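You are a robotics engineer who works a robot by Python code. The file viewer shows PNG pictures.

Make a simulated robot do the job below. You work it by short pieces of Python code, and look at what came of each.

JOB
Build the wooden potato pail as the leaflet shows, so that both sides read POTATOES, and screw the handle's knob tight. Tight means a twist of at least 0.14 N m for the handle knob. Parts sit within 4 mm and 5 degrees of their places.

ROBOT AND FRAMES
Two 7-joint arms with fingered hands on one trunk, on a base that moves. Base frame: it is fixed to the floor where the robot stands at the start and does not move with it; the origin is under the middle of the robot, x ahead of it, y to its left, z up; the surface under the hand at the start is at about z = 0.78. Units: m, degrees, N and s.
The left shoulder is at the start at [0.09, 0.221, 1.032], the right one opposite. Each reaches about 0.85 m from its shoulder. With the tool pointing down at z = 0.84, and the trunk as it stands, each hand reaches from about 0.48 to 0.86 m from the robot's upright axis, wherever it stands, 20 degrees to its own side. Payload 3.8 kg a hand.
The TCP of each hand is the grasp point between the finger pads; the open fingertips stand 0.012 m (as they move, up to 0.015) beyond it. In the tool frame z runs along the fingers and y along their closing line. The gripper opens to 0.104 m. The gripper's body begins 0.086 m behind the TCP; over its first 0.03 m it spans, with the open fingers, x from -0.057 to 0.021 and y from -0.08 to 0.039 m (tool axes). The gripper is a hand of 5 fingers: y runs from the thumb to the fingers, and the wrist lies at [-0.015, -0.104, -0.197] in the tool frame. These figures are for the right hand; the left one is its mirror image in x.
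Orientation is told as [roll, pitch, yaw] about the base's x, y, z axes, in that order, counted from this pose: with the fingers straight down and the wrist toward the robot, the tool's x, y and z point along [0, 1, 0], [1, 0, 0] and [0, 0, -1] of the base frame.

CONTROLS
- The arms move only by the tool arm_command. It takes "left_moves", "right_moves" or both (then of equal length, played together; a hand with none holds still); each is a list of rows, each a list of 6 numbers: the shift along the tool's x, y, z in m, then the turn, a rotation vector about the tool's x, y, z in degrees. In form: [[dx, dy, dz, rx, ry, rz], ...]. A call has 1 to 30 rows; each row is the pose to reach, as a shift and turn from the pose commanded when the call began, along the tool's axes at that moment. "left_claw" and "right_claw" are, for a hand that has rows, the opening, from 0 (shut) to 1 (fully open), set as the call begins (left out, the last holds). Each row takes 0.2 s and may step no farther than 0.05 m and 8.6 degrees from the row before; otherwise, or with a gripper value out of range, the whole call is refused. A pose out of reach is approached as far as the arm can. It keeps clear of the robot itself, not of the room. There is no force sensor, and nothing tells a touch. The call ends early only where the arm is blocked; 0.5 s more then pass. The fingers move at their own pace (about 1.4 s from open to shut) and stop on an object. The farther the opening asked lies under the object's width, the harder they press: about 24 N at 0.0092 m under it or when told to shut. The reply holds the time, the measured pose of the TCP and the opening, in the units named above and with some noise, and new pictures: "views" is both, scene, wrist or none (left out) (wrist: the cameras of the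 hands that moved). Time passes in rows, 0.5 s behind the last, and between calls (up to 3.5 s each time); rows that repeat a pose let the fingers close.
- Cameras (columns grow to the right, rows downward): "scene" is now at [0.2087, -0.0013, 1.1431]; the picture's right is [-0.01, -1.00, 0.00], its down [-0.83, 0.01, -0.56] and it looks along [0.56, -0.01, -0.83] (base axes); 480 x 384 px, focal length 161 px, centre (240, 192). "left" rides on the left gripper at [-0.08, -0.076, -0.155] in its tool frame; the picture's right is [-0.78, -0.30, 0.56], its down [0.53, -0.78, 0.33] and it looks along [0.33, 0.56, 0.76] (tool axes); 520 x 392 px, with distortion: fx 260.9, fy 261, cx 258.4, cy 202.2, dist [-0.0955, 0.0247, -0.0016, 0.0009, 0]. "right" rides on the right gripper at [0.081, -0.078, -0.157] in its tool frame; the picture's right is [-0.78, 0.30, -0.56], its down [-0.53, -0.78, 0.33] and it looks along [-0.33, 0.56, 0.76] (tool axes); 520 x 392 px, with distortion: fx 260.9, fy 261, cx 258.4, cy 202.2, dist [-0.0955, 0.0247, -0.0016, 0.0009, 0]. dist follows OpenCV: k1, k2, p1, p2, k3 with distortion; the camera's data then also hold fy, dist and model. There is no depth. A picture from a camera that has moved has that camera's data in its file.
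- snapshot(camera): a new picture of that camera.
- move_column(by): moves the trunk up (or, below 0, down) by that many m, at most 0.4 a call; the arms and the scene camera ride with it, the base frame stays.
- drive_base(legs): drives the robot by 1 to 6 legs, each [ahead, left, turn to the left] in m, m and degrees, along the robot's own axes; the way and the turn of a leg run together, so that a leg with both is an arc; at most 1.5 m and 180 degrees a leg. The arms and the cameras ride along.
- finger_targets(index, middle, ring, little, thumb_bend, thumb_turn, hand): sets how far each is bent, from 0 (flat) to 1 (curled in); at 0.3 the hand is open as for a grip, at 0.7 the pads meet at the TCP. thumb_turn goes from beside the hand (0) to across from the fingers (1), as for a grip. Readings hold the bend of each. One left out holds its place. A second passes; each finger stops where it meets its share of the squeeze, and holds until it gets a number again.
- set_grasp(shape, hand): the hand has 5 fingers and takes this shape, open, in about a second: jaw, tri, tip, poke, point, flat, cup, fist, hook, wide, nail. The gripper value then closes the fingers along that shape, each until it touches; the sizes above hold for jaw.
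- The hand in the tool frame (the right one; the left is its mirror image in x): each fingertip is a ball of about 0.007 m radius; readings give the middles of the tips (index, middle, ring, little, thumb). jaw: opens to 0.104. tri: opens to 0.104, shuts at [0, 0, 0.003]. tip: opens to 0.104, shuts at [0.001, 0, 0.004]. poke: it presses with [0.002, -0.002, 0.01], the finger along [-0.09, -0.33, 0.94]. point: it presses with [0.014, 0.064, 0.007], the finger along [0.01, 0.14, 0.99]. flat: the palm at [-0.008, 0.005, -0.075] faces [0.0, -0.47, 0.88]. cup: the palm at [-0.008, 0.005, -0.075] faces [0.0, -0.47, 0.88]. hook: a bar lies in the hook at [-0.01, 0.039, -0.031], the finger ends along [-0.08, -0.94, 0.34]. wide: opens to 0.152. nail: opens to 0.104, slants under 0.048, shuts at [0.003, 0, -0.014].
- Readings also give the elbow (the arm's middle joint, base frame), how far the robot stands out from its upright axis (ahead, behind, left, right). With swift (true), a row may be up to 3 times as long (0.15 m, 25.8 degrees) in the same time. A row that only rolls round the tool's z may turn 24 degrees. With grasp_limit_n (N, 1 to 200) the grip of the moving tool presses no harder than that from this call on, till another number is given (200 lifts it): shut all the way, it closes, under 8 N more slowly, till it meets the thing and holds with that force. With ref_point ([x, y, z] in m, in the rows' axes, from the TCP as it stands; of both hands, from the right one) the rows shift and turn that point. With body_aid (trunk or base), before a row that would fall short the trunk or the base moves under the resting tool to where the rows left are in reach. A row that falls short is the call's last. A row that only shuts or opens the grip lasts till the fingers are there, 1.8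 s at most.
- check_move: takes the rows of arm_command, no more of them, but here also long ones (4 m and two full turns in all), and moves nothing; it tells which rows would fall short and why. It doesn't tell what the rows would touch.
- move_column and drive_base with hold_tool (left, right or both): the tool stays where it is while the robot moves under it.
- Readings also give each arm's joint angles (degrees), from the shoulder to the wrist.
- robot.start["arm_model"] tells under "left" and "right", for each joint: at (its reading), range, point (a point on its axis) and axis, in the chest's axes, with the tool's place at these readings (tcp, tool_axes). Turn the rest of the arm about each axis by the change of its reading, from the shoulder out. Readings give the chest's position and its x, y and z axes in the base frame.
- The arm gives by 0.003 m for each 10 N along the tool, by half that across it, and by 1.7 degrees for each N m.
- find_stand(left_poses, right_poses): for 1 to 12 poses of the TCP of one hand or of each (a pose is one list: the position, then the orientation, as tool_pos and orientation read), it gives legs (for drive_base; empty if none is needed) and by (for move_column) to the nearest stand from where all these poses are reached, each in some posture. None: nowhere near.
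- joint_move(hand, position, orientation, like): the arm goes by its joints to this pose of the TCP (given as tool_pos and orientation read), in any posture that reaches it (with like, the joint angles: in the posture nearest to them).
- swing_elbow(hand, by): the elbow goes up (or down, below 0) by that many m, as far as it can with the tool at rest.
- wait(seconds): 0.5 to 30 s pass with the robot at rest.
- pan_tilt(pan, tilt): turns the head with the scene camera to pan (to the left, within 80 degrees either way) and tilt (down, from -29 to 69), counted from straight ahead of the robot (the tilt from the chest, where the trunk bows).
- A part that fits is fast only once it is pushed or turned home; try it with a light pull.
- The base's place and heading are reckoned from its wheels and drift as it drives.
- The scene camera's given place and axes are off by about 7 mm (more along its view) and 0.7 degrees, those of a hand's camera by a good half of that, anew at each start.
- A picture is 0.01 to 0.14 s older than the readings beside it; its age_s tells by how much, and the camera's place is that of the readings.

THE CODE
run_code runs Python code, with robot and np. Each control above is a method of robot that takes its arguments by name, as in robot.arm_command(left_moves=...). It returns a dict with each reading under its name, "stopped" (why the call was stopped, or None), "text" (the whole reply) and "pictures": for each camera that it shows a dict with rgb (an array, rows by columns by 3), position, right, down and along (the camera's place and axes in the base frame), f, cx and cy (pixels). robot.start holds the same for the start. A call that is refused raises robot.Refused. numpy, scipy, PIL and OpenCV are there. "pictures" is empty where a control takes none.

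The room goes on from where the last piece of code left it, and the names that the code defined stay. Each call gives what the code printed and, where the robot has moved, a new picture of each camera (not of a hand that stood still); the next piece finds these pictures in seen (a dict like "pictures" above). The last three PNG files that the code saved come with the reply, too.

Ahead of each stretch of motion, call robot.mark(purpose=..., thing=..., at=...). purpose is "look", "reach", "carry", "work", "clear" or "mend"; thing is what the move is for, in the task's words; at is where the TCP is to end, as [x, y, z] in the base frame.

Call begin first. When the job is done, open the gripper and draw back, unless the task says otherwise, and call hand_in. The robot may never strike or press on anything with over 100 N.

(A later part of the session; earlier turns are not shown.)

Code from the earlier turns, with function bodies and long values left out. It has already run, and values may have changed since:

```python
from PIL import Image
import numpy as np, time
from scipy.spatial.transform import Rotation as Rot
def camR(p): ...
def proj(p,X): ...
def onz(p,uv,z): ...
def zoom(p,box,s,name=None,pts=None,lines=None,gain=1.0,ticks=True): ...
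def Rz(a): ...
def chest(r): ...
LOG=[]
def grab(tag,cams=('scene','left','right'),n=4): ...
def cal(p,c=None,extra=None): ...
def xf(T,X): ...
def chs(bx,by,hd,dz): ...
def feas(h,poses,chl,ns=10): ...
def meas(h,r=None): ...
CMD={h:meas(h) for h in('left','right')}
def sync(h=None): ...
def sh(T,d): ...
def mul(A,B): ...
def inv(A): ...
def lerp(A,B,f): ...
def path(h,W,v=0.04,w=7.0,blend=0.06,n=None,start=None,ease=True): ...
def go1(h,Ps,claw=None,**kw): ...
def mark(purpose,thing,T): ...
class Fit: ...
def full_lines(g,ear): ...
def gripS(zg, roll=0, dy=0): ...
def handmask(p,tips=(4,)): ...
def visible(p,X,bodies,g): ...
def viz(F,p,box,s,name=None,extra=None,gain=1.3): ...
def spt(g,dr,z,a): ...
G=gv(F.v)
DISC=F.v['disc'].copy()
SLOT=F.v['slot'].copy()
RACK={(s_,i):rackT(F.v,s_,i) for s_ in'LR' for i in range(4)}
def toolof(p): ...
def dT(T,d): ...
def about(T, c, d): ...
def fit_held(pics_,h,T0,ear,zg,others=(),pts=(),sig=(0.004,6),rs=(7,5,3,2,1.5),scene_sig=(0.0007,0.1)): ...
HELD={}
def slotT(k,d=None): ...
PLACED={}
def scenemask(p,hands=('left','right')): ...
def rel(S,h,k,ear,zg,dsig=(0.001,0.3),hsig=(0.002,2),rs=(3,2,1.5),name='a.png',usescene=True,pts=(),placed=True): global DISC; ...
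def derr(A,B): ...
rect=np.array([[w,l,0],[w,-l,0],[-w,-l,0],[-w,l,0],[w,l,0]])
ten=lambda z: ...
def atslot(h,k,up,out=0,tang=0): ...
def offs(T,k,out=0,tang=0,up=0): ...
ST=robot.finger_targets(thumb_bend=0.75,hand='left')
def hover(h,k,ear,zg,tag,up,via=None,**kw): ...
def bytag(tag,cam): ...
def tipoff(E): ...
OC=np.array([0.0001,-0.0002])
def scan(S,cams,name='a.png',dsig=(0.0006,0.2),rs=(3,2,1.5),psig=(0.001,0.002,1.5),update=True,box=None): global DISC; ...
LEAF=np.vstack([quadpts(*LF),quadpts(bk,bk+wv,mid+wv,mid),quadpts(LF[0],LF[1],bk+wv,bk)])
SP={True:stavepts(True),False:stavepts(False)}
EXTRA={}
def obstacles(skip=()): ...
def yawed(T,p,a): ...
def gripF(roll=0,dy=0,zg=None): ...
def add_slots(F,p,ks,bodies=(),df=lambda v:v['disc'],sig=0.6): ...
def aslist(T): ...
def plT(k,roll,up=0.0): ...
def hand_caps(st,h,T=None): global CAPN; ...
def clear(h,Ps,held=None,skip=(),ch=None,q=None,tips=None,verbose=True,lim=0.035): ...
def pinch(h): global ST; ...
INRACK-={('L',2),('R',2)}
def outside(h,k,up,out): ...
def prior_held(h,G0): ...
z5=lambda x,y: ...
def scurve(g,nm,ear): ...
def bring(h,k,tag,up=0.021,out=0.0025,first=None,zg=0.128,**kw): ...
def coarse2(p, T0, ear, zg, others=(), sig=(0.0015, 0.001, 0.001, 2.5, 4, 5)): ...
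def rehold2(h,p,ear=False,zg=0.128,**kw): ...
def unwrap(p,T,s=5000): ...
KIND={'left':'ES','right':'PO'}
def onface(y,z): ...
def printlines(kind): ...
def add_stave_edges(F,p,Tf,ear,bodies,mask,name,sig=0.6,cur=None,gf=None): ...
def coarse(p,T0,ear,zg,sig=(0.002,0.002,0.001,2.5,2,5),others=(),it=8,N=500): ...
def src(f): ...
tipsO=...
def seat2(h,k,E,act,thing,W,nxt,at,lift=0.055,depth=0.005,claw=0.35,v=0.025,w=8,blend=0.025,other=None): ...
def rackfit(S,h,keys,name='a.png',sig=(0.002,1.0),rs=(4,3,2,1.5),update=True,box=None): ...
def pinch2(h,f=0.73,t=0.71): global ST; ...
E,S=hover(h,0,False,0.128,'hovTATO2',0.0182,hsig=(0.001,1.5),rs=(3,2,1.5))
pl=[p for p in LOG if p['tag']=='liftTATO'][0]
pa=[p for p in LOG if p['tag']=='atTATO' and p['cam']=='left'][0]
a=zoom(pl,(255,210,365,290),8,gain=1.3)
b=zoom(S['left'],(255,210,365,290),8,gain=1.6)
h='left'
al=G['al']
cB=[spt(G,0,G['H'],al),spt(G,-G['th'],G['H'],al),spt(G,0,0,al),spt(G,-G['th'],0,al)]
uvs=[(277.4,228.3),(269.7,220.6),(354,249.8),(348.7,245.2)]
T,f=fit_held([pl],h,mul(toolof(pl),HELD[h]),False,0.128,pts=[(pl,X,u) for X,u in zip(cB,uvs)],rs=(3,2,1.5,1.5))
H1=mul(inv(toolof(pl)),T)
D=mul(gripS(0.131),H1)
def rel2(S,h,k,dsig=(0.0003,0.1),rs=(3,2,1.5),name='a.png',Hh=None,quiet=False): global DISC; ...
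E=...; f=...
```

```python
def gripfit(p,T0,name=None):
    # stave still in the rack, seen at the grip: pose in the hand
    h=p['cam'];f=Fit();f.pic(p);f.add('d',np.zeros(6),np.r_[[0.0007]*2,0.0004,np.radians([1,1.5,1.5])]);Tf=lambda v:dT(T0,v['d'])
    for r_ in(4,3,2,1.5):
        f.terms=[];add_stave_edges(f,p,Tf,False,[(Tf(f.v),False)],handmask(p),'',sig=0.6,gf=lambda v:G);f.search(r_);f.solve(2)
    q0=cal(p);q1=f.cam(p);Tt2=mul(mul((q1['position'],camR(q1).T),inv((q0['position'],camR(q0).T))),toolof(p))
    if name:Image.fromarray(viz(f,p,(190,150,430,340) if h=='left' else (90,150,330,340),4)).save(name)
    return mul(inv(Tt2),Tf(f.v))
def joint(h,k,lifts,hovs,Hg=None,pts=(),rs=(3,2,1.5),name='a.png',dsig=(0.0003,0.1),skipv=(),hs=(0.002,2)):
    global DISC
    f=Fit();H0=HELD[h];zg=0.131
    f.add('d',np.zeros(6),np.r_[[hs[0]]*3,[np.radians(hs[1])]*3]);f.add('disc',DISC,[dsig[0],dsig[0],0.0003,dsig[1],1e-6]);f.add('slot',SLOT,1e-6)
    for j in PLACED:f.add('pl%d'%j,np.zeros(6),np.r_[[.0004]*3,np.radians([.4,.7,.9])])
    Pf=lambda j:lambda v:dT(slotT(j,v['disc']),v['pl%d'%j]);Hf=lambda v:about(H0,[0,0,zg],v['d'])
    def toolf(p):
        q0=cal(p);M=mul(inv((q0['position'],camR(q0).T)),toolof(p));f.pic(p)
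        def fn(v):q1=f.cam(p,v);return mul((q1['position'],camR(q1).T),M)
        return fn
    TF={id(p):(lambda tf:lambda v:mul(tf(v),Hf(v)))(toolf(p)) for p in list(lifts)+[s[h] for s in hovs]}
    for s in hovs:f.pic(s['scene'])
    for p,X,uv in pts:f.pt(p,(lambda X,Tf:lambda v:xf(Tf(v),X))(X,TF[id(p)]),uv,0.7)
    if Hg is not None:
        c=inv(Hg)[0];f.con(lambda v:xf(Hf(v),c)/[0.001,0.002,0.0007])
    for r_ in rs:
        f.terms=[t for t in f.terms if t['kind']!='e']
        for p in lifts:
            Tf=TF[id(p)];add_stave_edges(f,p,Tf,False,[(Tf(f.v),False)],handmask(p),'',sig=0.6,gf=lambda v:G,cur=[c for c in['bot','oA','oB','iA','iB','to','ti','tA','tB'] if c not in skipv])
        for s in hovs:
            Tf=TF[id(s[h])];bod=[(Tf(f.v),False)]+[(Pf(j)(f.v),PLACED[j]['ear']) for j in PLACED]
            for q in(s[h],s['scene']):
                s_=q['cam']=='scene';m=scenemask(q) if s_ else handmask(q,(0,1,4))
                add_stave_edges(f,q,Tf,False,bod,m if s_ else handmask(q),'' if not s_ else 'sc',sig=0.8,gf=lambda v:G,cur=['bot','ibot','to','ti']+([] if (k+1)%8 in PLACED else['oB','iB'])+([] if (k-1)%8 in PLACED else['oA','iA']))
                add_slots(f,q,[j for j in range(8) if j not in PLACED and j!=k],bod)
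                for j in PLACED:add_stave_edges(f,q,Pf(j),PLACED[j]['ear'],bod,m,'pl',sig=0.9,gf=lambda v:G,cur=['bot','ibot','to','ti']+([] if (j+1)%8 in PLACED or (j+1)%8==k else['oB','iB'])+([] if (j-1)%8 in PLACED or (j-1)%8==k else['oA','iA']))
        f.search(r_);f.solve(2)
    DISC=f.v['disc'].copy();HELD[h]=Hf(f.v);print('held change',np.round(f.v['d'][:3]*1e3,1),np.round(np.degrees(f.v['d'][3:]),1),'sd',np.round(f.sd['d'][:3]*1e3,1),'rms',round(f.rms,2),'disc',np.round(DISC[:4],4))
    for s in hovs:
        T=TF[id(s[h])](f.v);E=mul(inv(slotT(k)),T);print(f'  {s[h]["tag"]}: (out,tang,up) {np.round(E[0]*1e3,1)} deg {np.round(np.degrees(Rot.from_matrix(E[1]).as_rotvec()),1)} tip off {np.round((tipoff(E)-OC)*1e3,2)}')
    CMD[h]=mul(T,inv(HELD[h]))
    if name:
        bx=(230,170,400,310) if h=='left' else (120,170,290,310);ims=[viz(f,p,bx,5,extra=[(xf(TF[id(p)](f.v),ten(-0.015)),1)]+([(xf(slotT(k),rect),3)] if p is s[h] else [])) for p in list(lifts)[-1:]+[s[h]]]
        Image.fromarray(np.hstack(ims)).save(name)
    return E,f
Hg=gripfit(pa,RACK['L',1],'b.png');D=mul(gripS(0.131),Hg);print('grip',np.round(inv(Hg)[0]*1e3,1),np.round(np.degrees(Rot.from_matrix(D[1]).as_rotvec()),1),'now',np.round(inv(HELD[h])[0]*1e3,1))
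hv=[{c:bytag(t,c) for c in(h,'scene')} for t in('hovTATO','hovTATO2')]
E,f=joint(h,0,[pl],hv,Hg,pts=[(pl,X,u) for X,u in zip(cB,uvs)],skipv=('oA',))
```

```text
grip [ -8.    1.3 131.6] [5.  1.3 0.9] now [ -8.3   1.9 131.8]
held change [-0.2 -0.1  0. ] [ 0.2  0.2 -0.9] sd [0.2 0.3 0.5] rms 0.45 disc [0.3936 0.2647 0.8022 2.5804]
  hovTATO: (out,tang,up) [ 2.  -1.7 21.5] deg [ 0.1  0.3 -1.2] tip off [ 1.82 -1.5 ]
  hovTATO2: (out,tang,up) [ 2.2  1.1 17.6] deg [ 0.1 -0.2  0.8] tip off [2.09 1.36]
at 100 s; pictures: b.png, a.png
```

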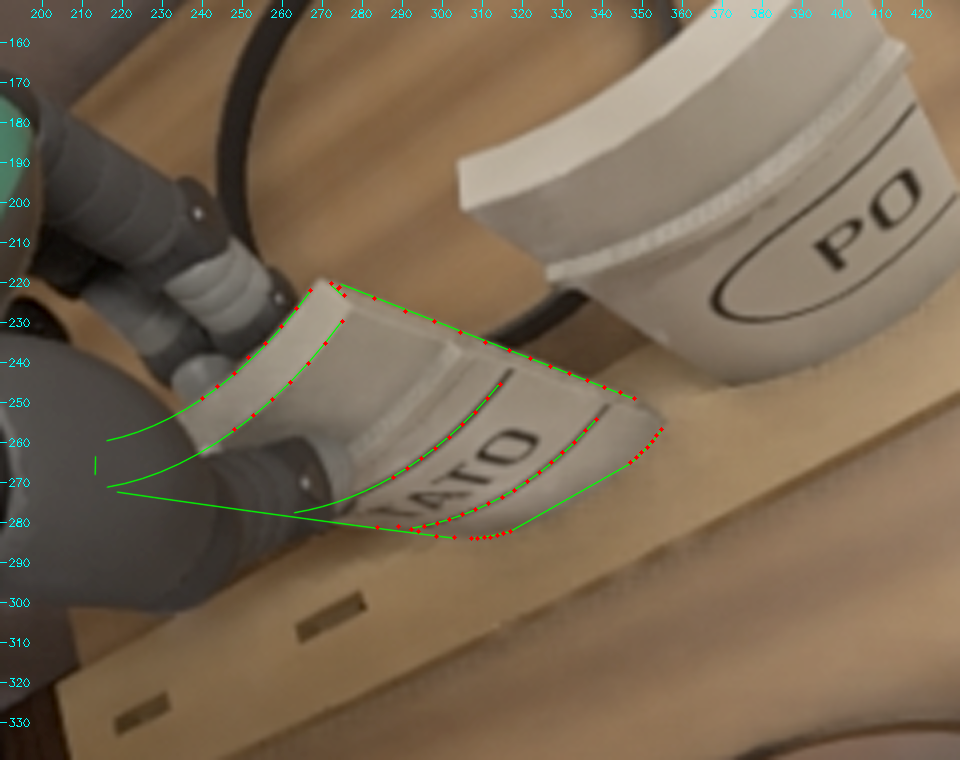

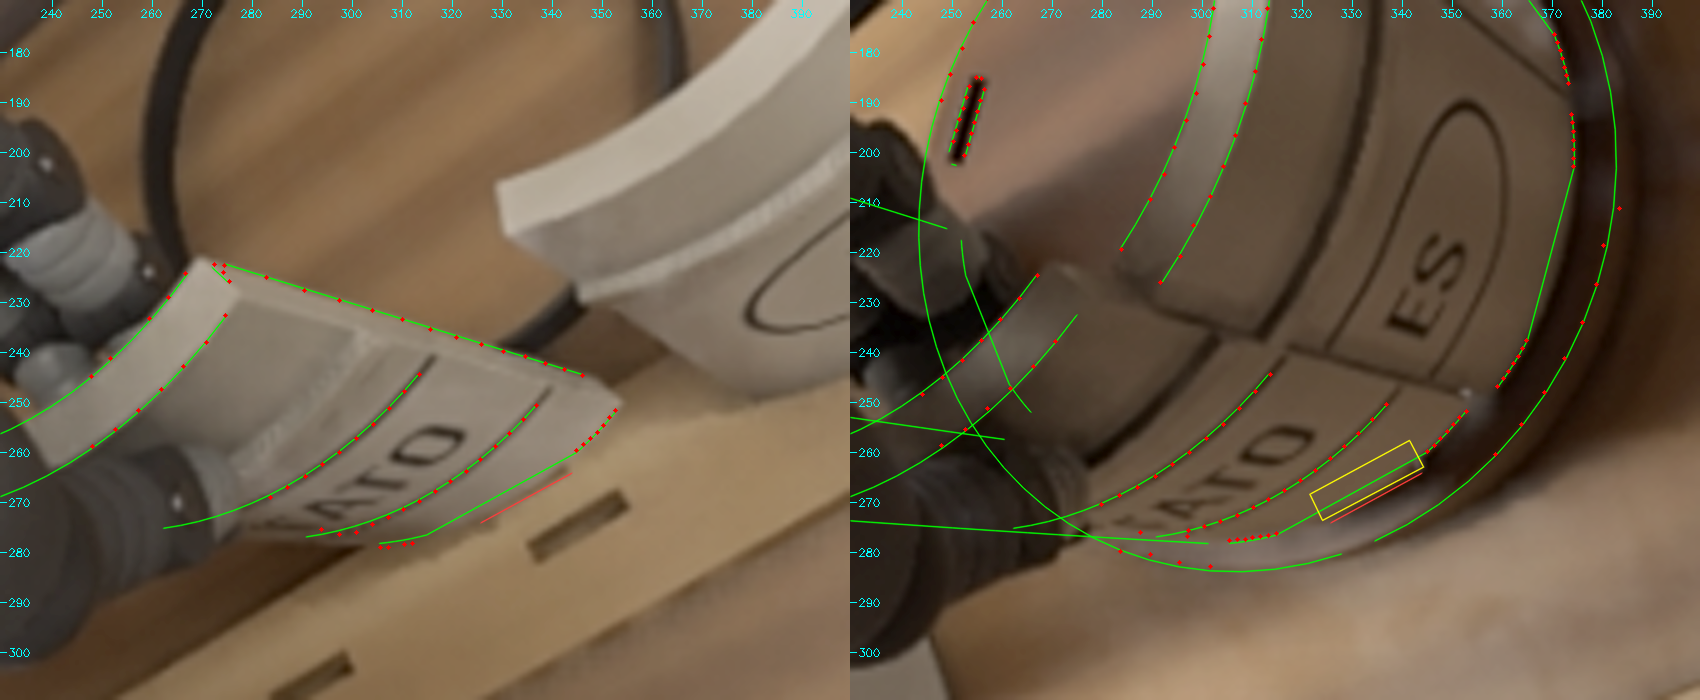

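```python
CTX=dict(lifts=[pl],hovs=hv,Hg=Hg,pts=[(pl,X,u) for X,u in zip(cB,uvs)],skipv=('oA',))
def nudge2(h,k,tag,E,up,g=0.9):
    d=(OC-tipoff(E))*g;tgt=offs(CMD[h],k,d[0],d[1],up-E[0][2]);n=max(1,int(np.ceil(np.linalg.norm(tgt[0]-CMD[h][0])/0.004)))
    go1(h,[lerp(CMD[h],tgt,(i+1)/n) for i in range(n)],quiet=True)
    S=grab(tag,(h,'scene'));CTX['hovs']=CTX['hovs'][-2:]+[S];E,f=joint(h,k,**CTX);return E,S
def sink2(h,k,tag,E,up=0.0112,g=0.9):
    d=OC-tipoff(E);tgt=offs(CMD[h],k,d[0]*g,d[1]*g,up-E[0][2]);a=offs(CMD[h],k,d[0]*g,d[1]*g,-0.0006)
    go1(h,[a,lerp(a,tgt,.25),lerp(a,tgt,.5),lerp(a,tgt,.75),tgt],quiet=True)
    S=grab(tag,(h,'scene'));E,f=rel(S,h,k,False,0.128,dsig=(0.0003,0.1),hsig=(0.001,1.5));act=CMD[h];CMD[h]=tgt;print('fit vs cmd',derr(act,tgt));return E,act,S
E,S=nudge2(h,0,'hovTATO3',E,0.0175)
```

```text
held change [-0.1 -0.2 -0.2] [ 0.2  0.  -0.2] sd [0.2 0.3 0.5] rms 0.43 disc [0.3935 0.2646 0.8022 2.5784]
  hovTATO: (out,tang,up) [ 1.8 -1.5 21.4] deg [ 0.2  0.3 -1.4] tip off [ 1.65 -1.25]
  hovTATO2: (out,tang,up) [ 2.   1.3 17.5] deg [ 0.3 -0.1  0.6] tip off [1.93 1.6 ]
  hovTATO3: (out,tang,up) [ 0.5  0.5 18.2] deg [ 0.3 -0.1  0.6] tip off [0.47 0.82]
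at 100 s; pictures: scene, a.png
```

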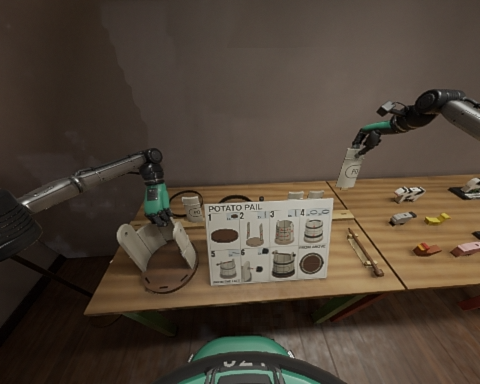

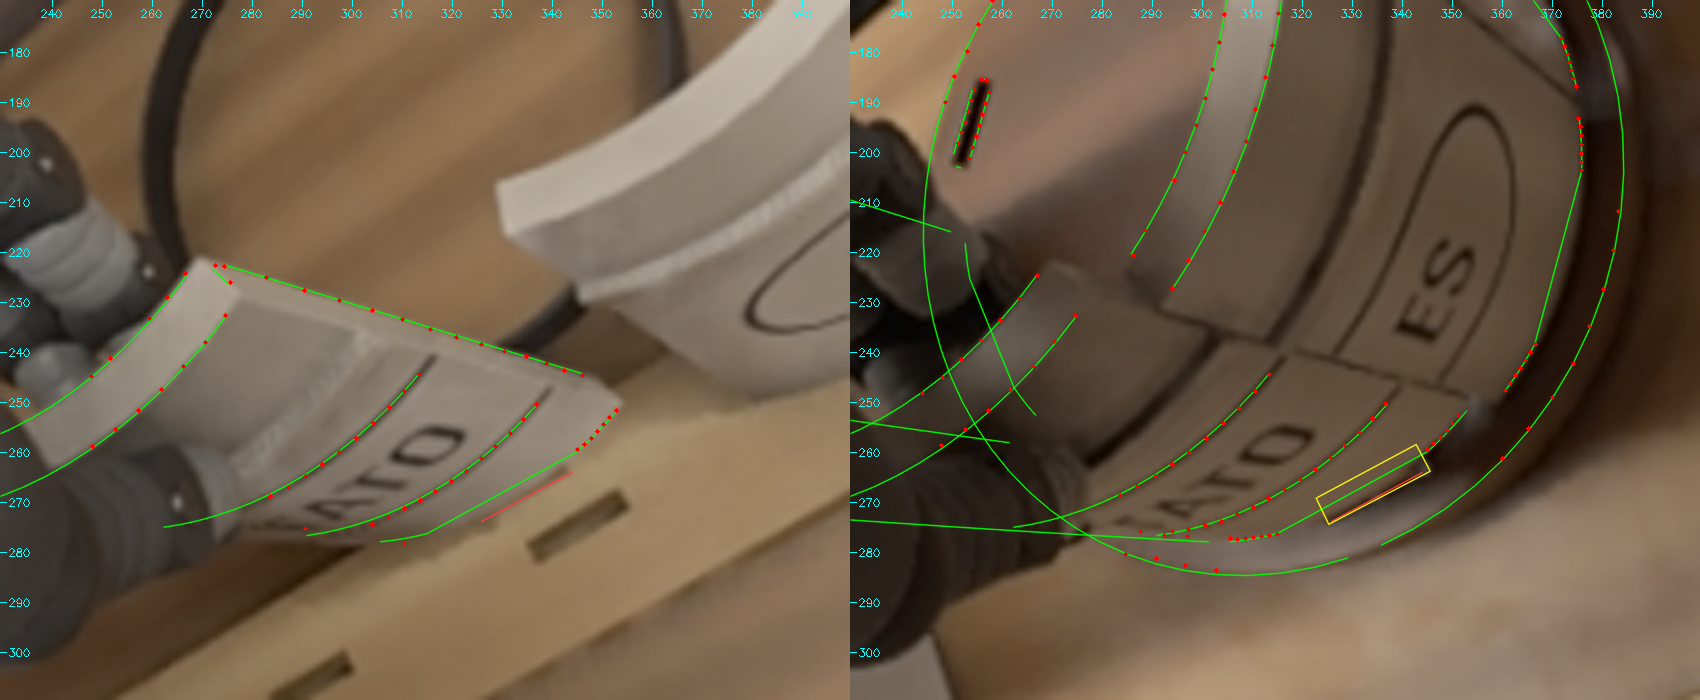

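```python
E,act,S=sink2(h,0,'sinkTATO',E,g=0.75);print(ST[h+'_fingertips'])
```

```text
in slot frame (out,tang,up) mm [ 0.   2.2 10.5] deg [ 0.8 -0.   1.7] | shift in hand [-0.3  2.3 -0.8] [0.6 0.  1.1] | disc moved [ 0.1 -0.1  0.2] 0.01 | rms 0.42 med 0.22 sd [0.4 0.5 0.7]
   placed 2 [0.1 0.1 0.3] [0.  0.2 0.9]   placed 6 [0.3 0.  0.3] [0.1 0.1 0.5]   placed 1 [-0.1 -0.   0.1] [ 0.  -0.  -0.2]
fit vs cmd (array([ 0.3, -0.1,  0.3]), array([-0.04,  0.05, -0.09]))
[[-0.0057, 0.0085, 0.0031], [0.0114, 0.0079, 0.0014], [0.0249, -0.0069, -0.0556], [0.0368, -0.0077, -0.0615], [-0.0001, -0.0117, 0.0038]]
at 101 s; pictures: scene, left, a.png
```

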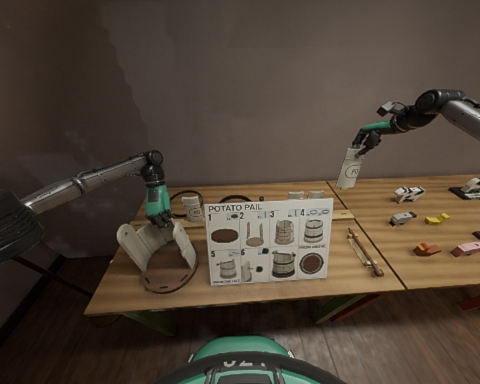

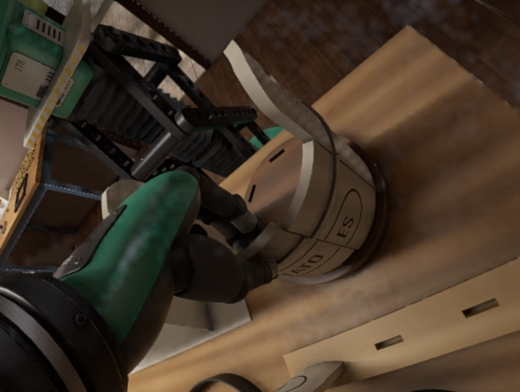

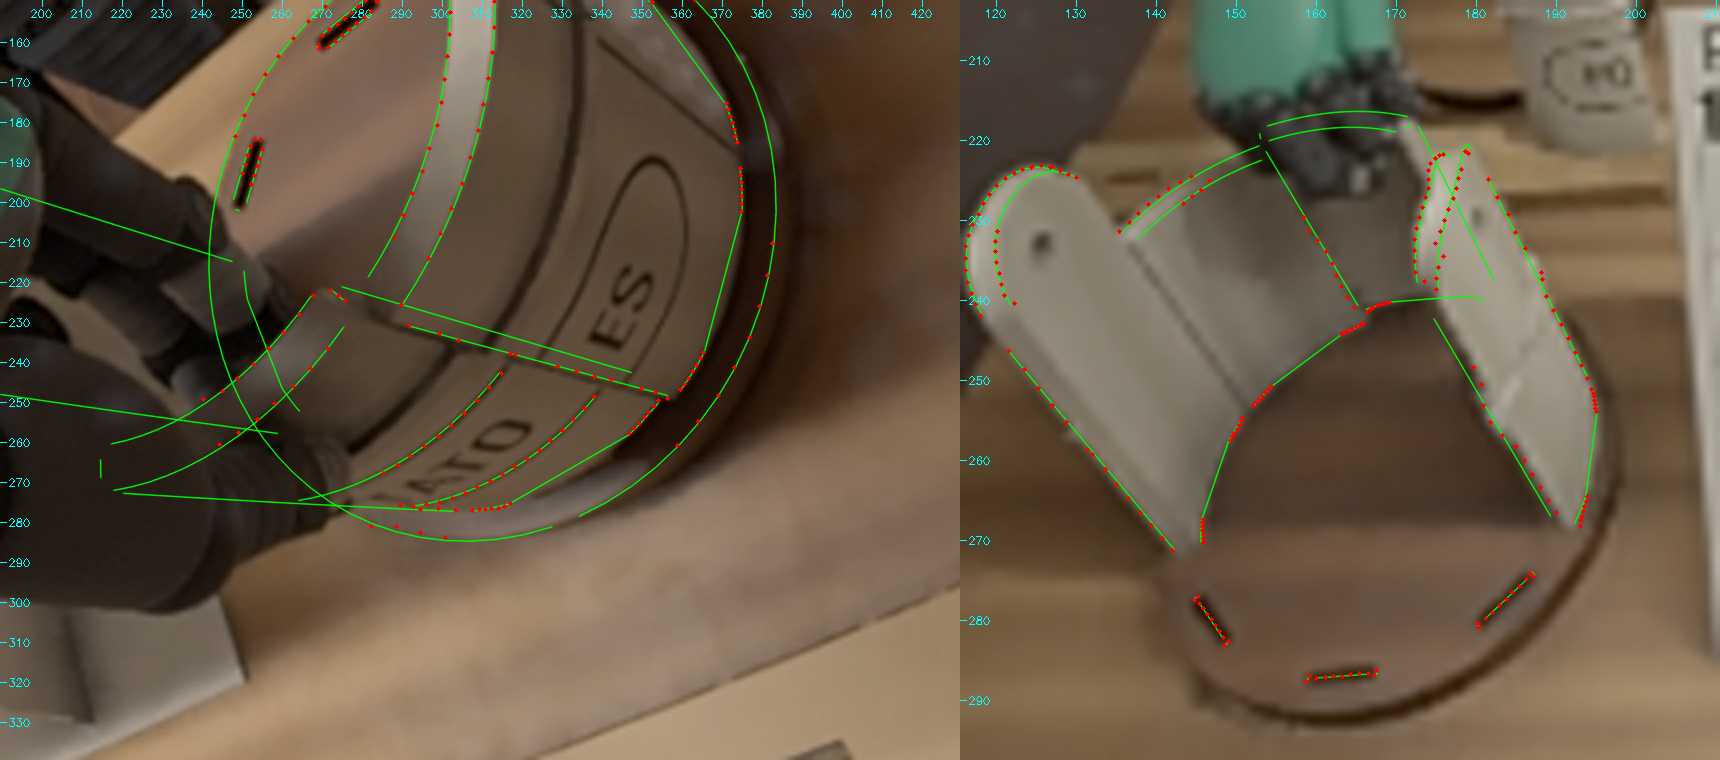

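```python
E_T,act_T=E,act
ch=chest(ST)
print('left, present stand')
for roll in(-30,-25,-20,-15):
    g=mul(RACK['L',0],gripF(roll));ps=[aslist(g),aslist(sh(g,[0,0,0.05])),aslist(plT(3,roll)),aslist(plT(3,roll,0.03))]
    m,q=feas('left',ps,[ch,chs(0,0.07,15,0.22),chs(0,0.07,15,0.26)]);print(roll,np.round(m,0).tolist(),np.round(q[0,2]),np.round(q[1,2]))
print('right')
psR=[aslist(atslot('right',7,0)),aslist(atslot('right',7,0.03,0.02))]+[aslist(plT(5,22)),aslist(plT(5,22,0.03)),aslist(plT(4,0)),aslist(plT(4,-10)),aslist(mul(RACK['R',0],gripF(22))),aslist(mul(RACK['R',1],gripF(0))),aslist(mul(RACK['R',1],gripF(-10)))]
L=[(0,0,0,0.22),(0,0.07,15,0.22),(0,0.07,15,0.26),(0,0.1,10,0.22),(0,0.15,5,0.22),(0,0.2,0,0.22),(0,0.15,15,0.22),(0,0.1,20,0.22),(0.03,0.1,20,0.22),(-0.03,0.1,15,0.22)]
m,q=feas('right',psR,[chs(*l) for l in L],ns=14)
for l,mm,qq in zip(L,m,q):print(l,np.round(mm,0),np.round(qq[0]))
print(ST['text'][-900:])
```

```text
left, present stand
-30 [[28.0, 26.0, 2.0, -1.0], [20.0, 22.0, 7.0, 4.0], [14.0, 18.0, 15.0, 11.0]] [ 11. 106. -54. 142.  -6. -33.  54.] [ 25.  67. -56. 137.  18. -53.   9.]
-25 [[38.0, 31.0, 4.0, -1.0], [24.0, 23.0, 9.0, 6.0], [18.0, 22.0, 16.0, 13.0]] [ 35. 104. -74. 140.  11. -28.  37.] [ 52.  71. -82. 135.  25. -47.  17.]
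-20 [[42.0, 36.0, 6.0, 3.0], [27.0, 26.0, 11.0, 8.0], [22.0, 24.0, 18.0, 14.0]] [-12. 119. -33. 138. -15. -21.  83.] [-53. 134.  20. 133.   7. -30.  73.]
-15 [[39.0, 38.0, 8.0, 6.0], [29.0, 31.0, 13.0, 10.0], [24.0, 28.0, 20.0, 17.0]] [ -5. 116. -36. 136.   1. -14.  68.] [ 27.  67. -50. 131.  45. -50.  -1.]
right
(0, 0, 0, 0.22) [-1. -1. 15. 14.  2.  9. 42. 67. 70.] [  75.  -21.  -75.    4.  110.  -93. -110.]
(0, 0.07, 15, 0.22) [28. 27. 23. 19. 20. 27. 46. 60. 47.] [ 77.   7. -93.  38. -47.  87.  77.]
(0, 0.07, 15, 0.26) [-1. -1. 31. 27. 22. 25. 53. 68. 68.] [ 71. -15. 117.   6. 101.  96.  59.]
(0, 0.1, 10, 0.22) [24. 23. 22. 20. 23. 29. 48. 69. 66.] [ 75.   3. -89.  33. -52.  91.  75.]
(0, 0.15, 5, 0.22) [23. 20. 17. 14. 26. 22. 59. 58. 48.] [  78.    2. -100.   33.  -43.   92.   69.]
(0, 0.2, 0, 0.22) [17. 12. 13. 10. 21. 16. 67. 35. -1.] [ 77.   1. -94.  29. -50.  98.  66.]
(0, 0.15, 15, 0.22) [29. 25. 11.  8. 22. 17. 50. 63. 49.] [ 75.  25. -90.  56. -51.  86.  79.]
(0, 0.1, 20, 0.22) [36. 32. 17. 14.  5. 23. 43. 54. 48.] [  81.   24. -103.   56.  -38.   79.   78.]
(0.03, 0.1, 20, 0.22) [39. 30. 14. 12. 18. 21. 36. 48. 49.] [ 77.  29. -96.  67. -46.  76.  85.]
(-0.03, 0.1, 15, 0.22) [20. 17. 23. 20. 27. 27. 55. 68. 61.] [ 75.   3. -85.  23. -55.  95.  71.]
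1, -0.0117, 0.0038]]
left_joint angles: [78.1, 39.5, -87.4, 63.3, 102.4, -106.1, -153.1]
left_elbow: [0.2555, 0.3856, 1.2106]
right_tool_pos: [0.6132, -0.4304, 1.1227]
right_orientation: [5.1, 0.1, 2.1]
right_opening: 0.0056
right_shape: fingers
right_bend: [0.6, 0.62, 0.95, 0.96, 0.73, 1.0]
right_fingertips: [[0.0062, 0.0162, 0.0057], [-0.0105, 0.0146, 0.0081], [-0.025, -0.0069, -0.0546], [-0.0362, -0.0075, -0.062], [0.0015, -0.0018, -0.0008]]
right_joint angles: [82.0, 60.3, -65.7, 66.9, 82.1, -65.2, 3.6]
right_elbow: [0.1871, -0.4645, 1.2572]
left joints allow a turn about the tool's z of: [20.0, -130.0]
trunk travel left (down, up): [-0.345, 0.111]
robot x, y, heading: [-0.0002, -0.0001, -0.2]
stands out: [0.665, 0.316, 0.448, 0.52]
chest position: [-0.0187, 0.001, 1.2724]
chest axes: [[0.9994, 0.0, -0.0354], [0.0, 1.0, 0.0001], [0.0354, -0.0001, 0.9994]]
head pan, tilt: [-0.8, 39.3]
at 101 s; pictures: none, as the robot has not moved
```

```python
h='left';old=HELD[h];PLACED[0]=dict(ear=False);chN=chs(0,0.075,15,0.22)
tipsC=[[-0.0057,0.0085,0.0031],[0.0114,0.0079,0.0014],[0.0249,-0.0069,-0.0556],[0.0368,-0.0077,-0.0615],[-0.0001,-0.0117,0.0038]]
for roll,dy in((-15,0.005),(-20,0.0),(-20,0.005),(-25,0.005),(-25,0.0)):
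    for pit in(0,4):
        HELD[h]=about(inv(gripF(roll,dy)),[0,0,0.131],np.radians([0,0,0,0,pit,0]))
        Ps=[outside(h,3,0.03,0.03),outside(h,3,0.02,0.01),outside(h,3,0.02,0),outside(h,3,0.01,0),outside(h,3,-0.004,0)]
        m,q=feas(h,[aslist(Ps[0])],[chN]);print(roll,dy,pit,np.round(m),end=' ')
        clear(h,Ps,None,ch=chN,q=q[0,0],tips=tipsC)
HELD[h]=old;del PLACED[0]
ps=bytag('sinkTATO','scene')
for uv in[(172,335),(176,330),(160,335),(190,355),(205,343),(243,336),(280,341),(295,352)]:print(uv,np.round(onz(cal(ps),uv,0.0),3),np.round(onz(cal(ps),uv,0.25),3))
zoom(ps,(80,280,400,384),4,'a.png',gain=1.8);
```

```text
-15 0.005 0 [[6.]] left 5 rows; ik err 0.0 q end [-54. 134.  21. 132.  12. -25.  72.] | slot2-f3 0@4
-15 0.005 4 [[7.]] left 5 rows; ik err 0.0 q end [  -2.   30.  -15.  131. -147.   79.  150.] | slot2-f3 2@1
-20 0.0 0 [[5.]] left 5 rows; ik err 0.0 q end [-57. 132.  23. 133.  10. -31.  68.] | slot2-f3 -1@4
-20 0.0 4 [[5.]] left 5 rows; ik err 0.0 q end [  -4.   30.  -15.  132. -152.   77.  149.] | slot2-f3 2@4
-20 0.005 0 [[4.]] left 5 rows; ik err 0.0 q end [  -9.   24.  -10.  134. -152.   74.  143.] | slot2-f3 4@4
-20 0.005 4 [[4.]] left 5 rows; ik err 0.0 q end [  -4.   30.  -16.  133. -152.   77.  150.] | slot2-f3 6@4
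-25 0.005 0 [[2.]] left 5 rows; ik err 0.0 q end [ 53.  70. -84. 136.  23. -49.  19.] | slot2-f3 8@4
-25 0.005 4 [[2.]] left 5 rows; ik err 0.0 q end [  -7.   27.  -16.  135. -160.   75.  146.] | slot2-f3 9@4
-25 0.0 0 [[2.]] left 5 rows; ik err 0.0 q end [-59. 132.  24. 135.   6. -38.  69.] | slot2-f3 3@4
-25 0.0 4 [[3.]] left 5 rows; ik err 0.0 q end [  -5.   32.  -18.  134. -157.   73.  150.] | slot2-f3 5@4
(172, 335) [0.271 0.451 0.   ] [0.242 0.371 0.25 ]
(176, 330) [0.296 0.431 0.   ] [0.263 0.355 0.25 ]
(160, 335) [0.273 0.53  0.   ] [0.244 0.437 0.25 ]
(190, 355) [0.175 0.312 0.   ] [0.163 0.258 0.25 ]
(205, 343) [0.227 0.227 0.   ] [0.206 0.187 0.25 ]
(243, 336) [ 0.255 -0.018  0.   ] [ 0.229 -0.014  0.25 ]
(280, 341) [ 0.226 -0.256  0.   ] [ 0.205 -0.21   0.25 ]
(295, 352) [ 0.173 -0.339  0.   ] [ 0.162 -0.278  0.25 ]
at 101 s; pictures: a.png
```

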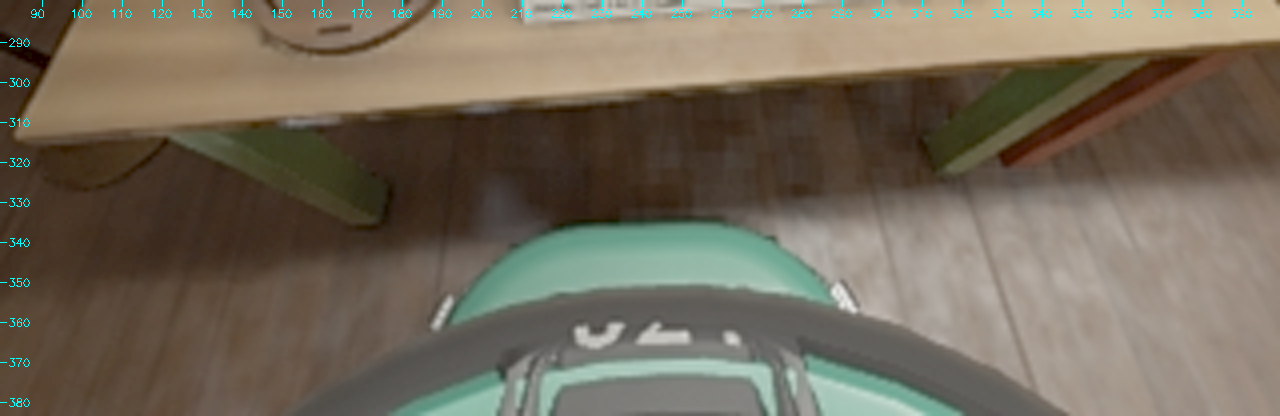

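```python
import itertools,time
t0=time.time()
GL=gripF(-22,0.005);pl_=lambda k,Gp,up,out:mul(mul(slotT(k),(np.array([out,0,up]),np.eye(3))),Gp)
psL=[aslist(pl_(3,GL,0.025,0.015)),aslist(pl_(3,GL,0,0))]
psR=[aslist(atslot('right',7,0)),aslist(atslot('right',7,0.025,0.015)),aslist(pl_(5,gripF(22,-0.005),0.025,0.015)),aslist(pl_(4,gripF(-5),0.025,0.015)),aslist(mul(RACK['R',1],gripF(-5)))]
L=list(itertools.product((-0.06,-0.03,0),(0.05,0.08,0.11,0.14),(10,15,20,25),(0.22,0.245)))
C=[chs(*l) for l in L];mL,qL=feas('left',psL,C,ns=8);mR,qR=feas('right',psR,C,ns=8)
sc=np.minimum(mL.min(1),mR.min(1))
for i in np.argsort(-sc)[:10]:print(L[i],np.round(mL[i]),np.round(mR[i]),np.round(qL[i,0]),np.round(qR[i,1]))
print(time.time()-t0)
```

```text
(-0.03, 0.05, 25, 0.22) [19. 23.] [28. 20. 21. 30. 45.] [  6.  15. -14. 125.  30. -83. -48.] [ 69.  17. -63.  41. 110. -95. -96.]
(-0.03, 0.08, 25, 0.245) [22. 26.] [28. 27. 19. 27. 56.] [ 20.  41. -42. 122.  36. -63. -21.] [ 75.  21. -94.  39. -44.  88.  74.]
(-0.06, 0.08, 25, 0.22) [24. 28.] [21. 17. 18. 17. 35.] [ 14.  18. -25. 120.  29. -79. -38.] [ 74.  16. -72.  28. -64.  98.  75.]
(-0.03, 0.11, 20, 0.245) [17. 22.] [27. 20. 17. 26. 42.] [ 15.  41. -40. 127.  29. -65. -14.] [ 70.  15. -77.  33. -61.  95.  73.]
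(-0.06, 0.11, 25, 0.245) [27. 32.] [18. 20. 17. 25. 51.] [ 14.  21. -33. 117.  26. -72. -32.] [  77.   16. -102.   22.  -36.   95.   65.]
(0, 0.08, 25, 0.245) [16. 20.] [32. 30. 16. 27. 53.] [ -5.   8. -14. 128.  23. -80. -53.] [ 69.  28. -81.  55. -55.  85.  83.]
(-0.03, 0.08, 25, 0.22) [18. 22.] [34. 28. 15. 26. 52.] [  16.   34.  -33.  126. -145.   72.  154.] [ 78.  26. -91.  49. -46.  87.  80.]
(-0.03, 0.05, 20, 0.22) [15. 19.] [14. 18. 22. 27. 61.] [   2.   24.  -12.  129. -147.   79.  139.] [ 76.   4. -79.  20. -58.  96.  74.]
(0, 0.05, 20, 0.245) [14. 18.] [29. 26. 21. 25. 59.] [ -8.  17.  -7. 130.  30. -78. -50.] [ 72.  10. -86.  34. -53.  89.  77.]
(-0.03, 0.08, 20, 0.22) [14. 18.] [22. 17. 18. 29. 60.] [  3.  22. -17. 130.  28. -79. -38.] [  70.   13.  -63.   36.  107.  -98. -100.]
2.5468287467956543
at 101 s; pictures: none, as the robot has not moved
```

```python
h='left';E,act=E_T,act_T
g=mul(RACK['L',0],GL);pre=sh(g,[0,0,0.045]);print(np.round(aslist(g),3))
seat=(np.r_[CMD[h][0][:2],act[0][2]-E[0][2]+0.0005],CMD[h][1])
Wf=lambda u:[yawed(u,(u[0]+pre[0])/2+[0,0,0.02],90),pre,sh(g,[0,0,0.03])]
PLACED[0]=dict(ear=False);u=sh(seat,[0,0,0.05]);b,tr=clear(h,path(h,[u]+Wf(u),v=0.025,w=8,start=seat,blend=0.025),tips=tipsO);del PLACED[0]
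if min(v[0] for k_,v in b.items() if k_[0] not in('slot0',))>0.004:
    Sx=seat2(h,0,E,act,'TATO stave',Wf,None,None,lift=0.05)
    S=grab('prePO',('left','scene'));f=scan(S,['scene'],name='b.png')
    KIND[h]='PO';f,Tt2=rackfit(S,h,[('L',0)],box=(190,150,430,340))
```

```text
[ 0.587  0.197  0.932 21.934  0.031  2.45 ]
left 27 rows; ik err 0.0 q end [ 74.  36. -86.  88.  33. -79.  54.] | slot0-thb 10@0, rackL0-f0 10@26, slot1-f0 19@1, slot6-f3 29@0
t 108.8 stopped None base [-0.0002, -0.0001, -0.2] chest [-0.0196, -0.0015, 1.275]
  left [0.5875, 0.1969, 0.9619] [22.0, 0.2, 2.4] open 0.0351 err mm [ 0.4 -0.1  0.3] deg [ 0.1  0.2 -0.1] q [78.5, 36.1, -91.7, 87.4, 36.6, -76.6, 56.4]
disc [0.3936 0.2646 0.8025 2.6086] moved [0.1 0.1 0. ] 0.02 rms 0.6
  slot 0 [-0.   0.1  0.3] [-0.4  0.3 -0.2] sd z 1.5
  slot 1 [-0.1 -0.2 -0.2] [1.1 2.6 0.1] sd z 1.4
  slot 2 [0.3 0.4 0.2] [0.1 0.2 0.2] sd z 1.5
  slot 6 [ 0.6  0.6 -0.1] [-0.1 -0.2  1.3] sd z 1.7
('L', 0) [ 0.5  1.3 -0.3] [ 0.1 -0.   0.2]
rms 0.49 tool vs cmd (array([ 0.2, -1.4, -1. ]), array([-0.03,  0.15, -0.08]))
at 109 s; pictures: scene, left, b.png, a.png
```

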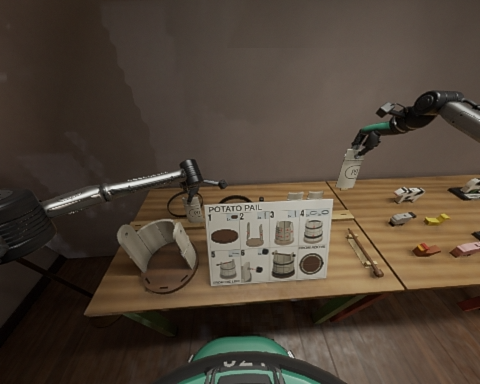

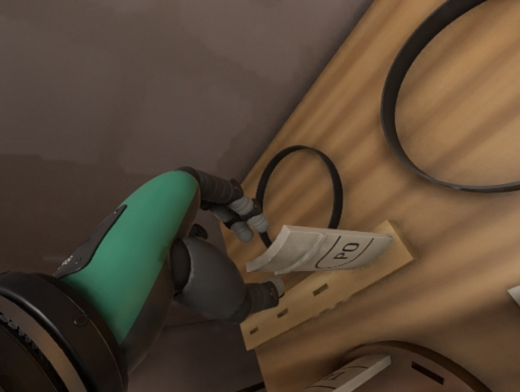

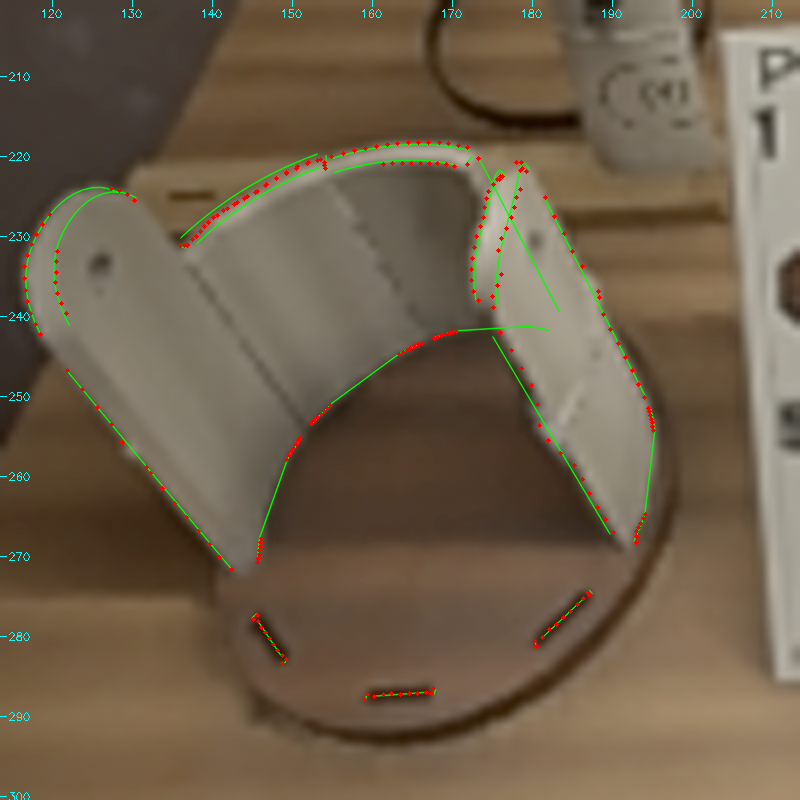

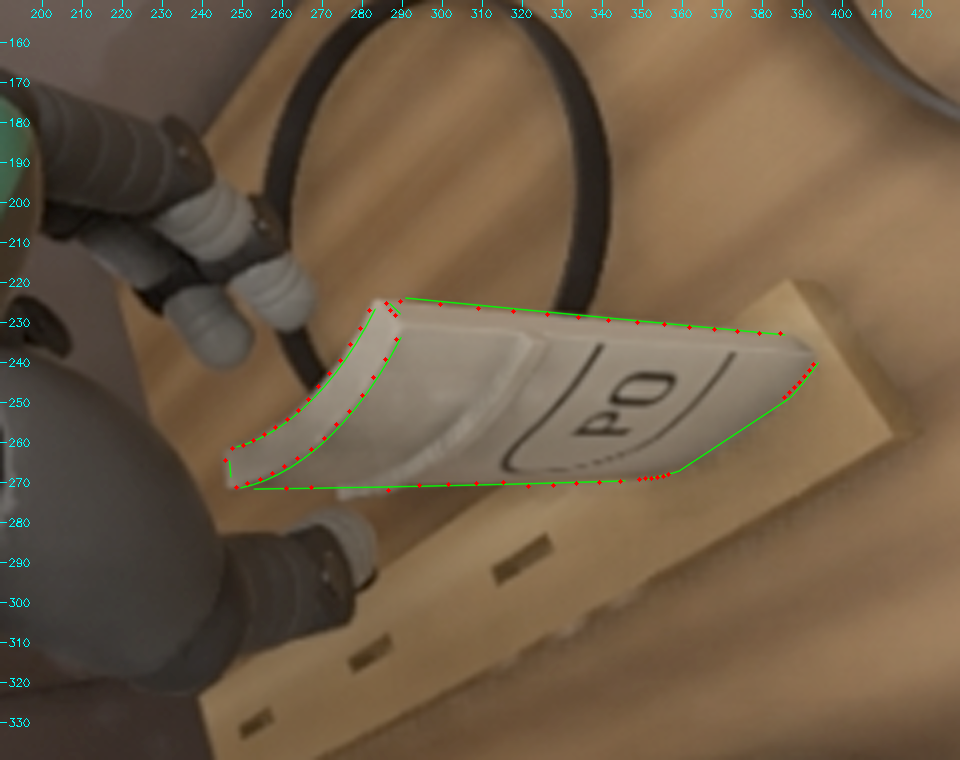

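```python
def pick(h,key,Gp,Tt2,thing,tag,dest,lift=0.05,extra=()):
    g=mul(RACK[key],Gp);CMD[h]=Tt2;mark('reach',thing,g)
    go1(h,path(h,[g],v=0.012),quiet=True);pinch2(h)
    Sg=grab('at'+tag,(h,));Hg=gripfit(Sg[h],RACK[key]);HELD[h]=Hg;INRACK.discard(key)
    mark('carry',thing,dest);g=CMD[h];P1=path(h,[sh(g,[0,0,0.02])],v=0.006,ease=False)
    go1(h,P1+path(h,[sh(g,[0,0,lift])]+list(extra),start=P1[-1],v=0.025,ease=False))
    return Hg,afterlift(h,tag,Hg)
def afterlift(h,tag,Hg):
    S=grab('lift'+tag,(h,));rehold2(h,S[h])
    T,f=fit_held([S[h]],h,mul(toolof(S[h]),HELD[h]),False,0.128,rs=(4,3,2,1.5));HELD[h]=mul(inv(toolof(S[h])),T)
    D=mul(gripS(0.131),HELD[h]);print('tcp on stave: grip',np.round(inv(Hg)[0]*1e3,1),'now',np.round(inv(HELD[h])[0]*1e3,1),np.round(np.degrees(Rot.from_matrix(D[1]).as_rotvec()),1),round(f.rms,2),ST[h+'_fingertips'])
    Image.fromarray(viz(f,S[h],(200,170,420,320) if h=='left' else (100,170,320,320),5,extra=[(xf(T,ten(-0.015)),1)])).save('a.png');return S[h]
HgL,plL=pick('left',('L',0),GL,Tt2,'PO stave','POL',pl_(3,GL,0,0),lift=0.08)
```

```text
left [0.7, 0.7, 0.95, 0.96, 0.7, 1.0] 0.0048 [[-0.0073, 0.0068, 0.0033], [0.0115, 0.0085, 0.0021], [0.0249, -0.0069, -0.0556], [0.0368, -0.0077, -0.0615], [-0.001, -0.0123, 0.0046]]
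t 113.3 stopped None base [-0.0002, -0.0001, -0.2] chest [-0.0188, -0.0005, 1.2748]
  left [0.5856, 0.1977, 1.013] [21.9, -0.2, 2.8] open 0.0045 err mm [-1.1  1.9  1.7] deg [ 0.  -0.2  0.2] q [83.1, 37.9, -89.9, 91.0, 40.3, -81.0, 54.5]
coarse shift [-6.9  0.5  0.5] rot in hand [22.7  4.7 -0.5]
tcp on stave: grip [ -9.1   6.5 132.2] now [ -9.3   7.5 131.4] [23.3  4.8 -0.4] 0.39 [[-0.0051, 0.0078, 0.0031], [0.0104, 0.0083, 0.0031], [0.0249, -0.0069, -0.0556], [0.0368, -0.0077, -0.0615], [0.0, -0.0116, 0.0035]]
at 113 s; pictures: scene, left, a.png
```

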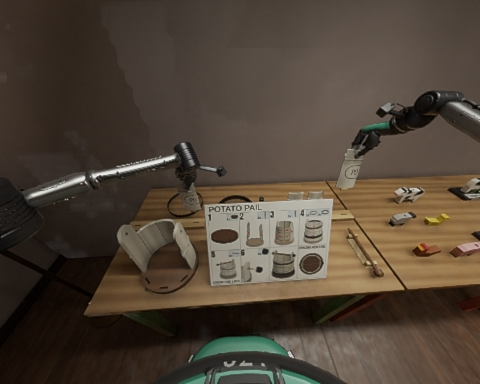

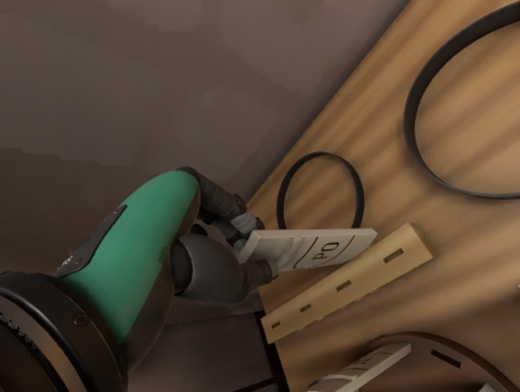

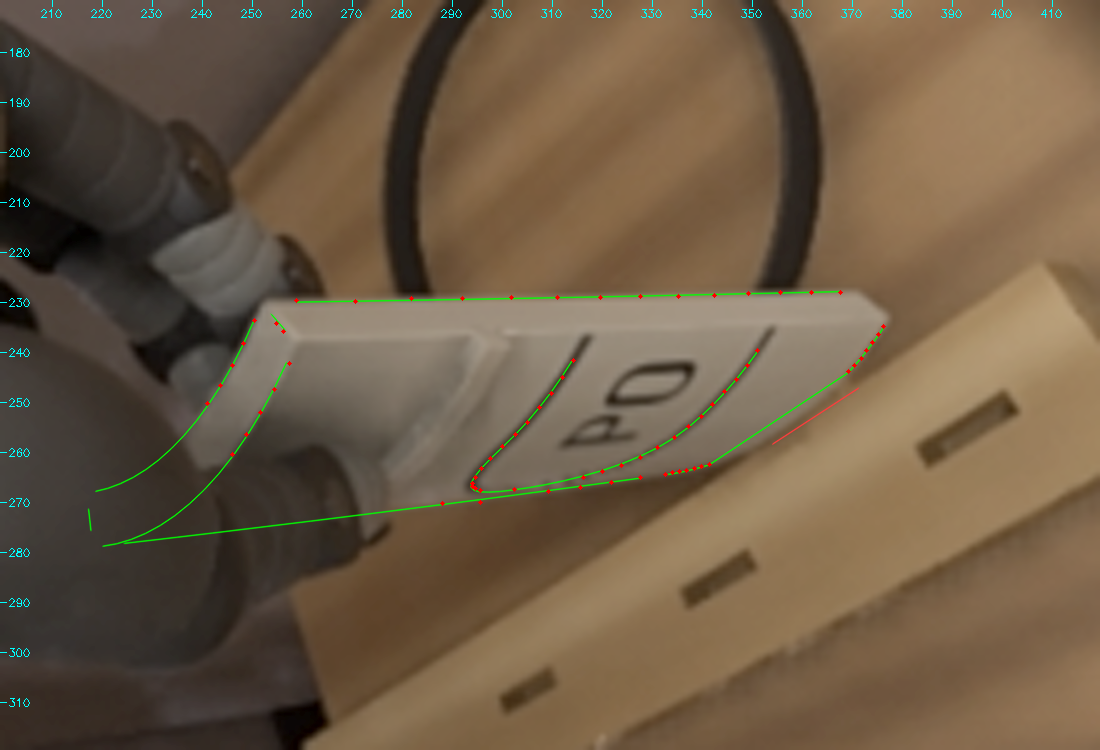

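```python
sync('left');sync('right')
for hh in('left','right'):
    O=obstacles();best={}
    for s_ in np.linspace(0,1,13):
        th=25*s_;p=Rz(th/2)@np.array([-0.02,0.07,0])*s_;B=(p,Rz(th));T=mul(B,CMD[hh])
        caps=hand_caps(ST,hh)
        for (a,b,r),n_ in zip(caps,CAPN):
            X=xf(B,np.linspace(a,b,8))
            for k_,t in O.items():
                d=t.query(X)[0].min()-r
                if d<best.get(k_,(9,))[0]:best[k_]=(d,n_,s_)
        X=xf(mul(T,HELD[hh]),SP[False])
        for k_,t in O.items():
            d=t.query(X)[0].min()
            if d<best.get(k_,(9,))[0]:best[k_]=(d,'held',s_)
    print(hh,np.round(T[0],3),[(k_,round(v[0]*1e3),v[1],round(v[2],2)) for k_,v in best.items() if v[0]<0.12])
print(EXTRA.keys(),LEAF.shape)
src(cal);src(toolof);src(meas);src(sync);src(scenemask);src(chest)
```

```text
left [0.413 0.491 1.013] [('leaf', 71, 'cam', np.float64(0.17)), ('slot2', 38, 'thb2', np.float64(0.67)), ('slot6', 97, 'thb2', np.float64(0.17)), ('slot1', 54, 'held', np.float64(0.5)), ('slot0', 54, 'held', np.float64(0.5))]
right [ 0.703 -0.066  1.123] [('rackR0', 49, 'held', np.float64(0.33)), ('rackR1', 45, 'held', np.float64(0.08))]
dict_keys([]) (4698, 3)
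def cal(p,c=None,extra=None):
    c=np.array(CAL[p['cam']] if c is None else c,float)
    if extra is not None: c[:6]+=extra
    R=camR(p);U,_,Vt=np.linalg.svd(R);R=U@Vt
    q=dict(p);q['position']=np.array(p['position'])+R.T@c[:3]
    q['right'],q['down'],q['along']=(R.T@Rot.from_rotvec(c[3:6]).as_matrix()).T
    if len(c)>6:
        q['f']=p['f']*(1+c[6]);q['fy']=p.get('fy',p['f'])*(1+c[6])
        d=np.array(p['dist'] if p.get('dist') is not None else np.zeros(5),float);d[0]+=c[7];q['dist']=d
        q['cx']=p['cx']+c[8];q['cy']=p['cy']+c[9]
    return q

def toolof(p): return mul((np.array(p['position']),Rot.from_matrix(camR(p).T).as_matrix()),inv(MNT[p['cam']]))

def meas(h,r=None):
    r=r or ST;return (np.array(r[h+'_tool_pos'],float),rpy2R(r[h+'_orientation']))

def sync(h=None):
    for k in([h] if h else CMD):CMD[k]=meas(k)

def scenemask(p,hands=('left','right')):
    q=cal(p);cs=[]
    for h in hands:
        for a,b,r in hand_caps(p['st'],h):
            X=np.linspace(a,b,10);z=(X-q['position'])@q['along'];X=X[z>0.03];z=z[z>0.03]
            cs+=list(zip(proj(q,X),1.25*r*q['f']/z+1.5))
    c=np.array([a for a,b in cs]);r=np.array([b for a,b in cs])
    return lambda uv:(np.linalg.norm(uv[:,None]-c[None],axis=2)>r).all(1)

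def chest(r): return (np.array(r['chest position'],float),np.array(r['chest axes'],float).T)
at 113 s; pictures: none, as the robot has not moved
```

```python
S0=grab('preDrive');NOLD=len(LOG);OLDW=dict(DISC=DISC.copy(),RACK=dict(RACK),LEAF=LEAF.copy())
mark('carry','PO staves',[0.413,0.491,1.013])
ST=robot.drive_base(legs=[[-0.02,0.07,25]]);print(ST['stopped'],ST['robot x, y, heading'],ST['chest position']);sync()
S=grab('postDrive')
q=cal(S['scene']);L=[xf(slotT(j),l) for j in PLACED for l in full_lines(G,PLACED[j]['ear'])]+[xf(slotT(j),rect) for j in range(8)]+[xf(RACK[k],l) for k in INRACK for l in full_lines(G,False)]
zoom(q,(140,130,480,330),4,'a.png',lines=L,gain=1.2);
```

```text
None [-0.0361, 0.0633, 25.1] [-0.0529, 0.0565, 1.2753]
at 116 s; pictures: scene, right, left, a.png
```

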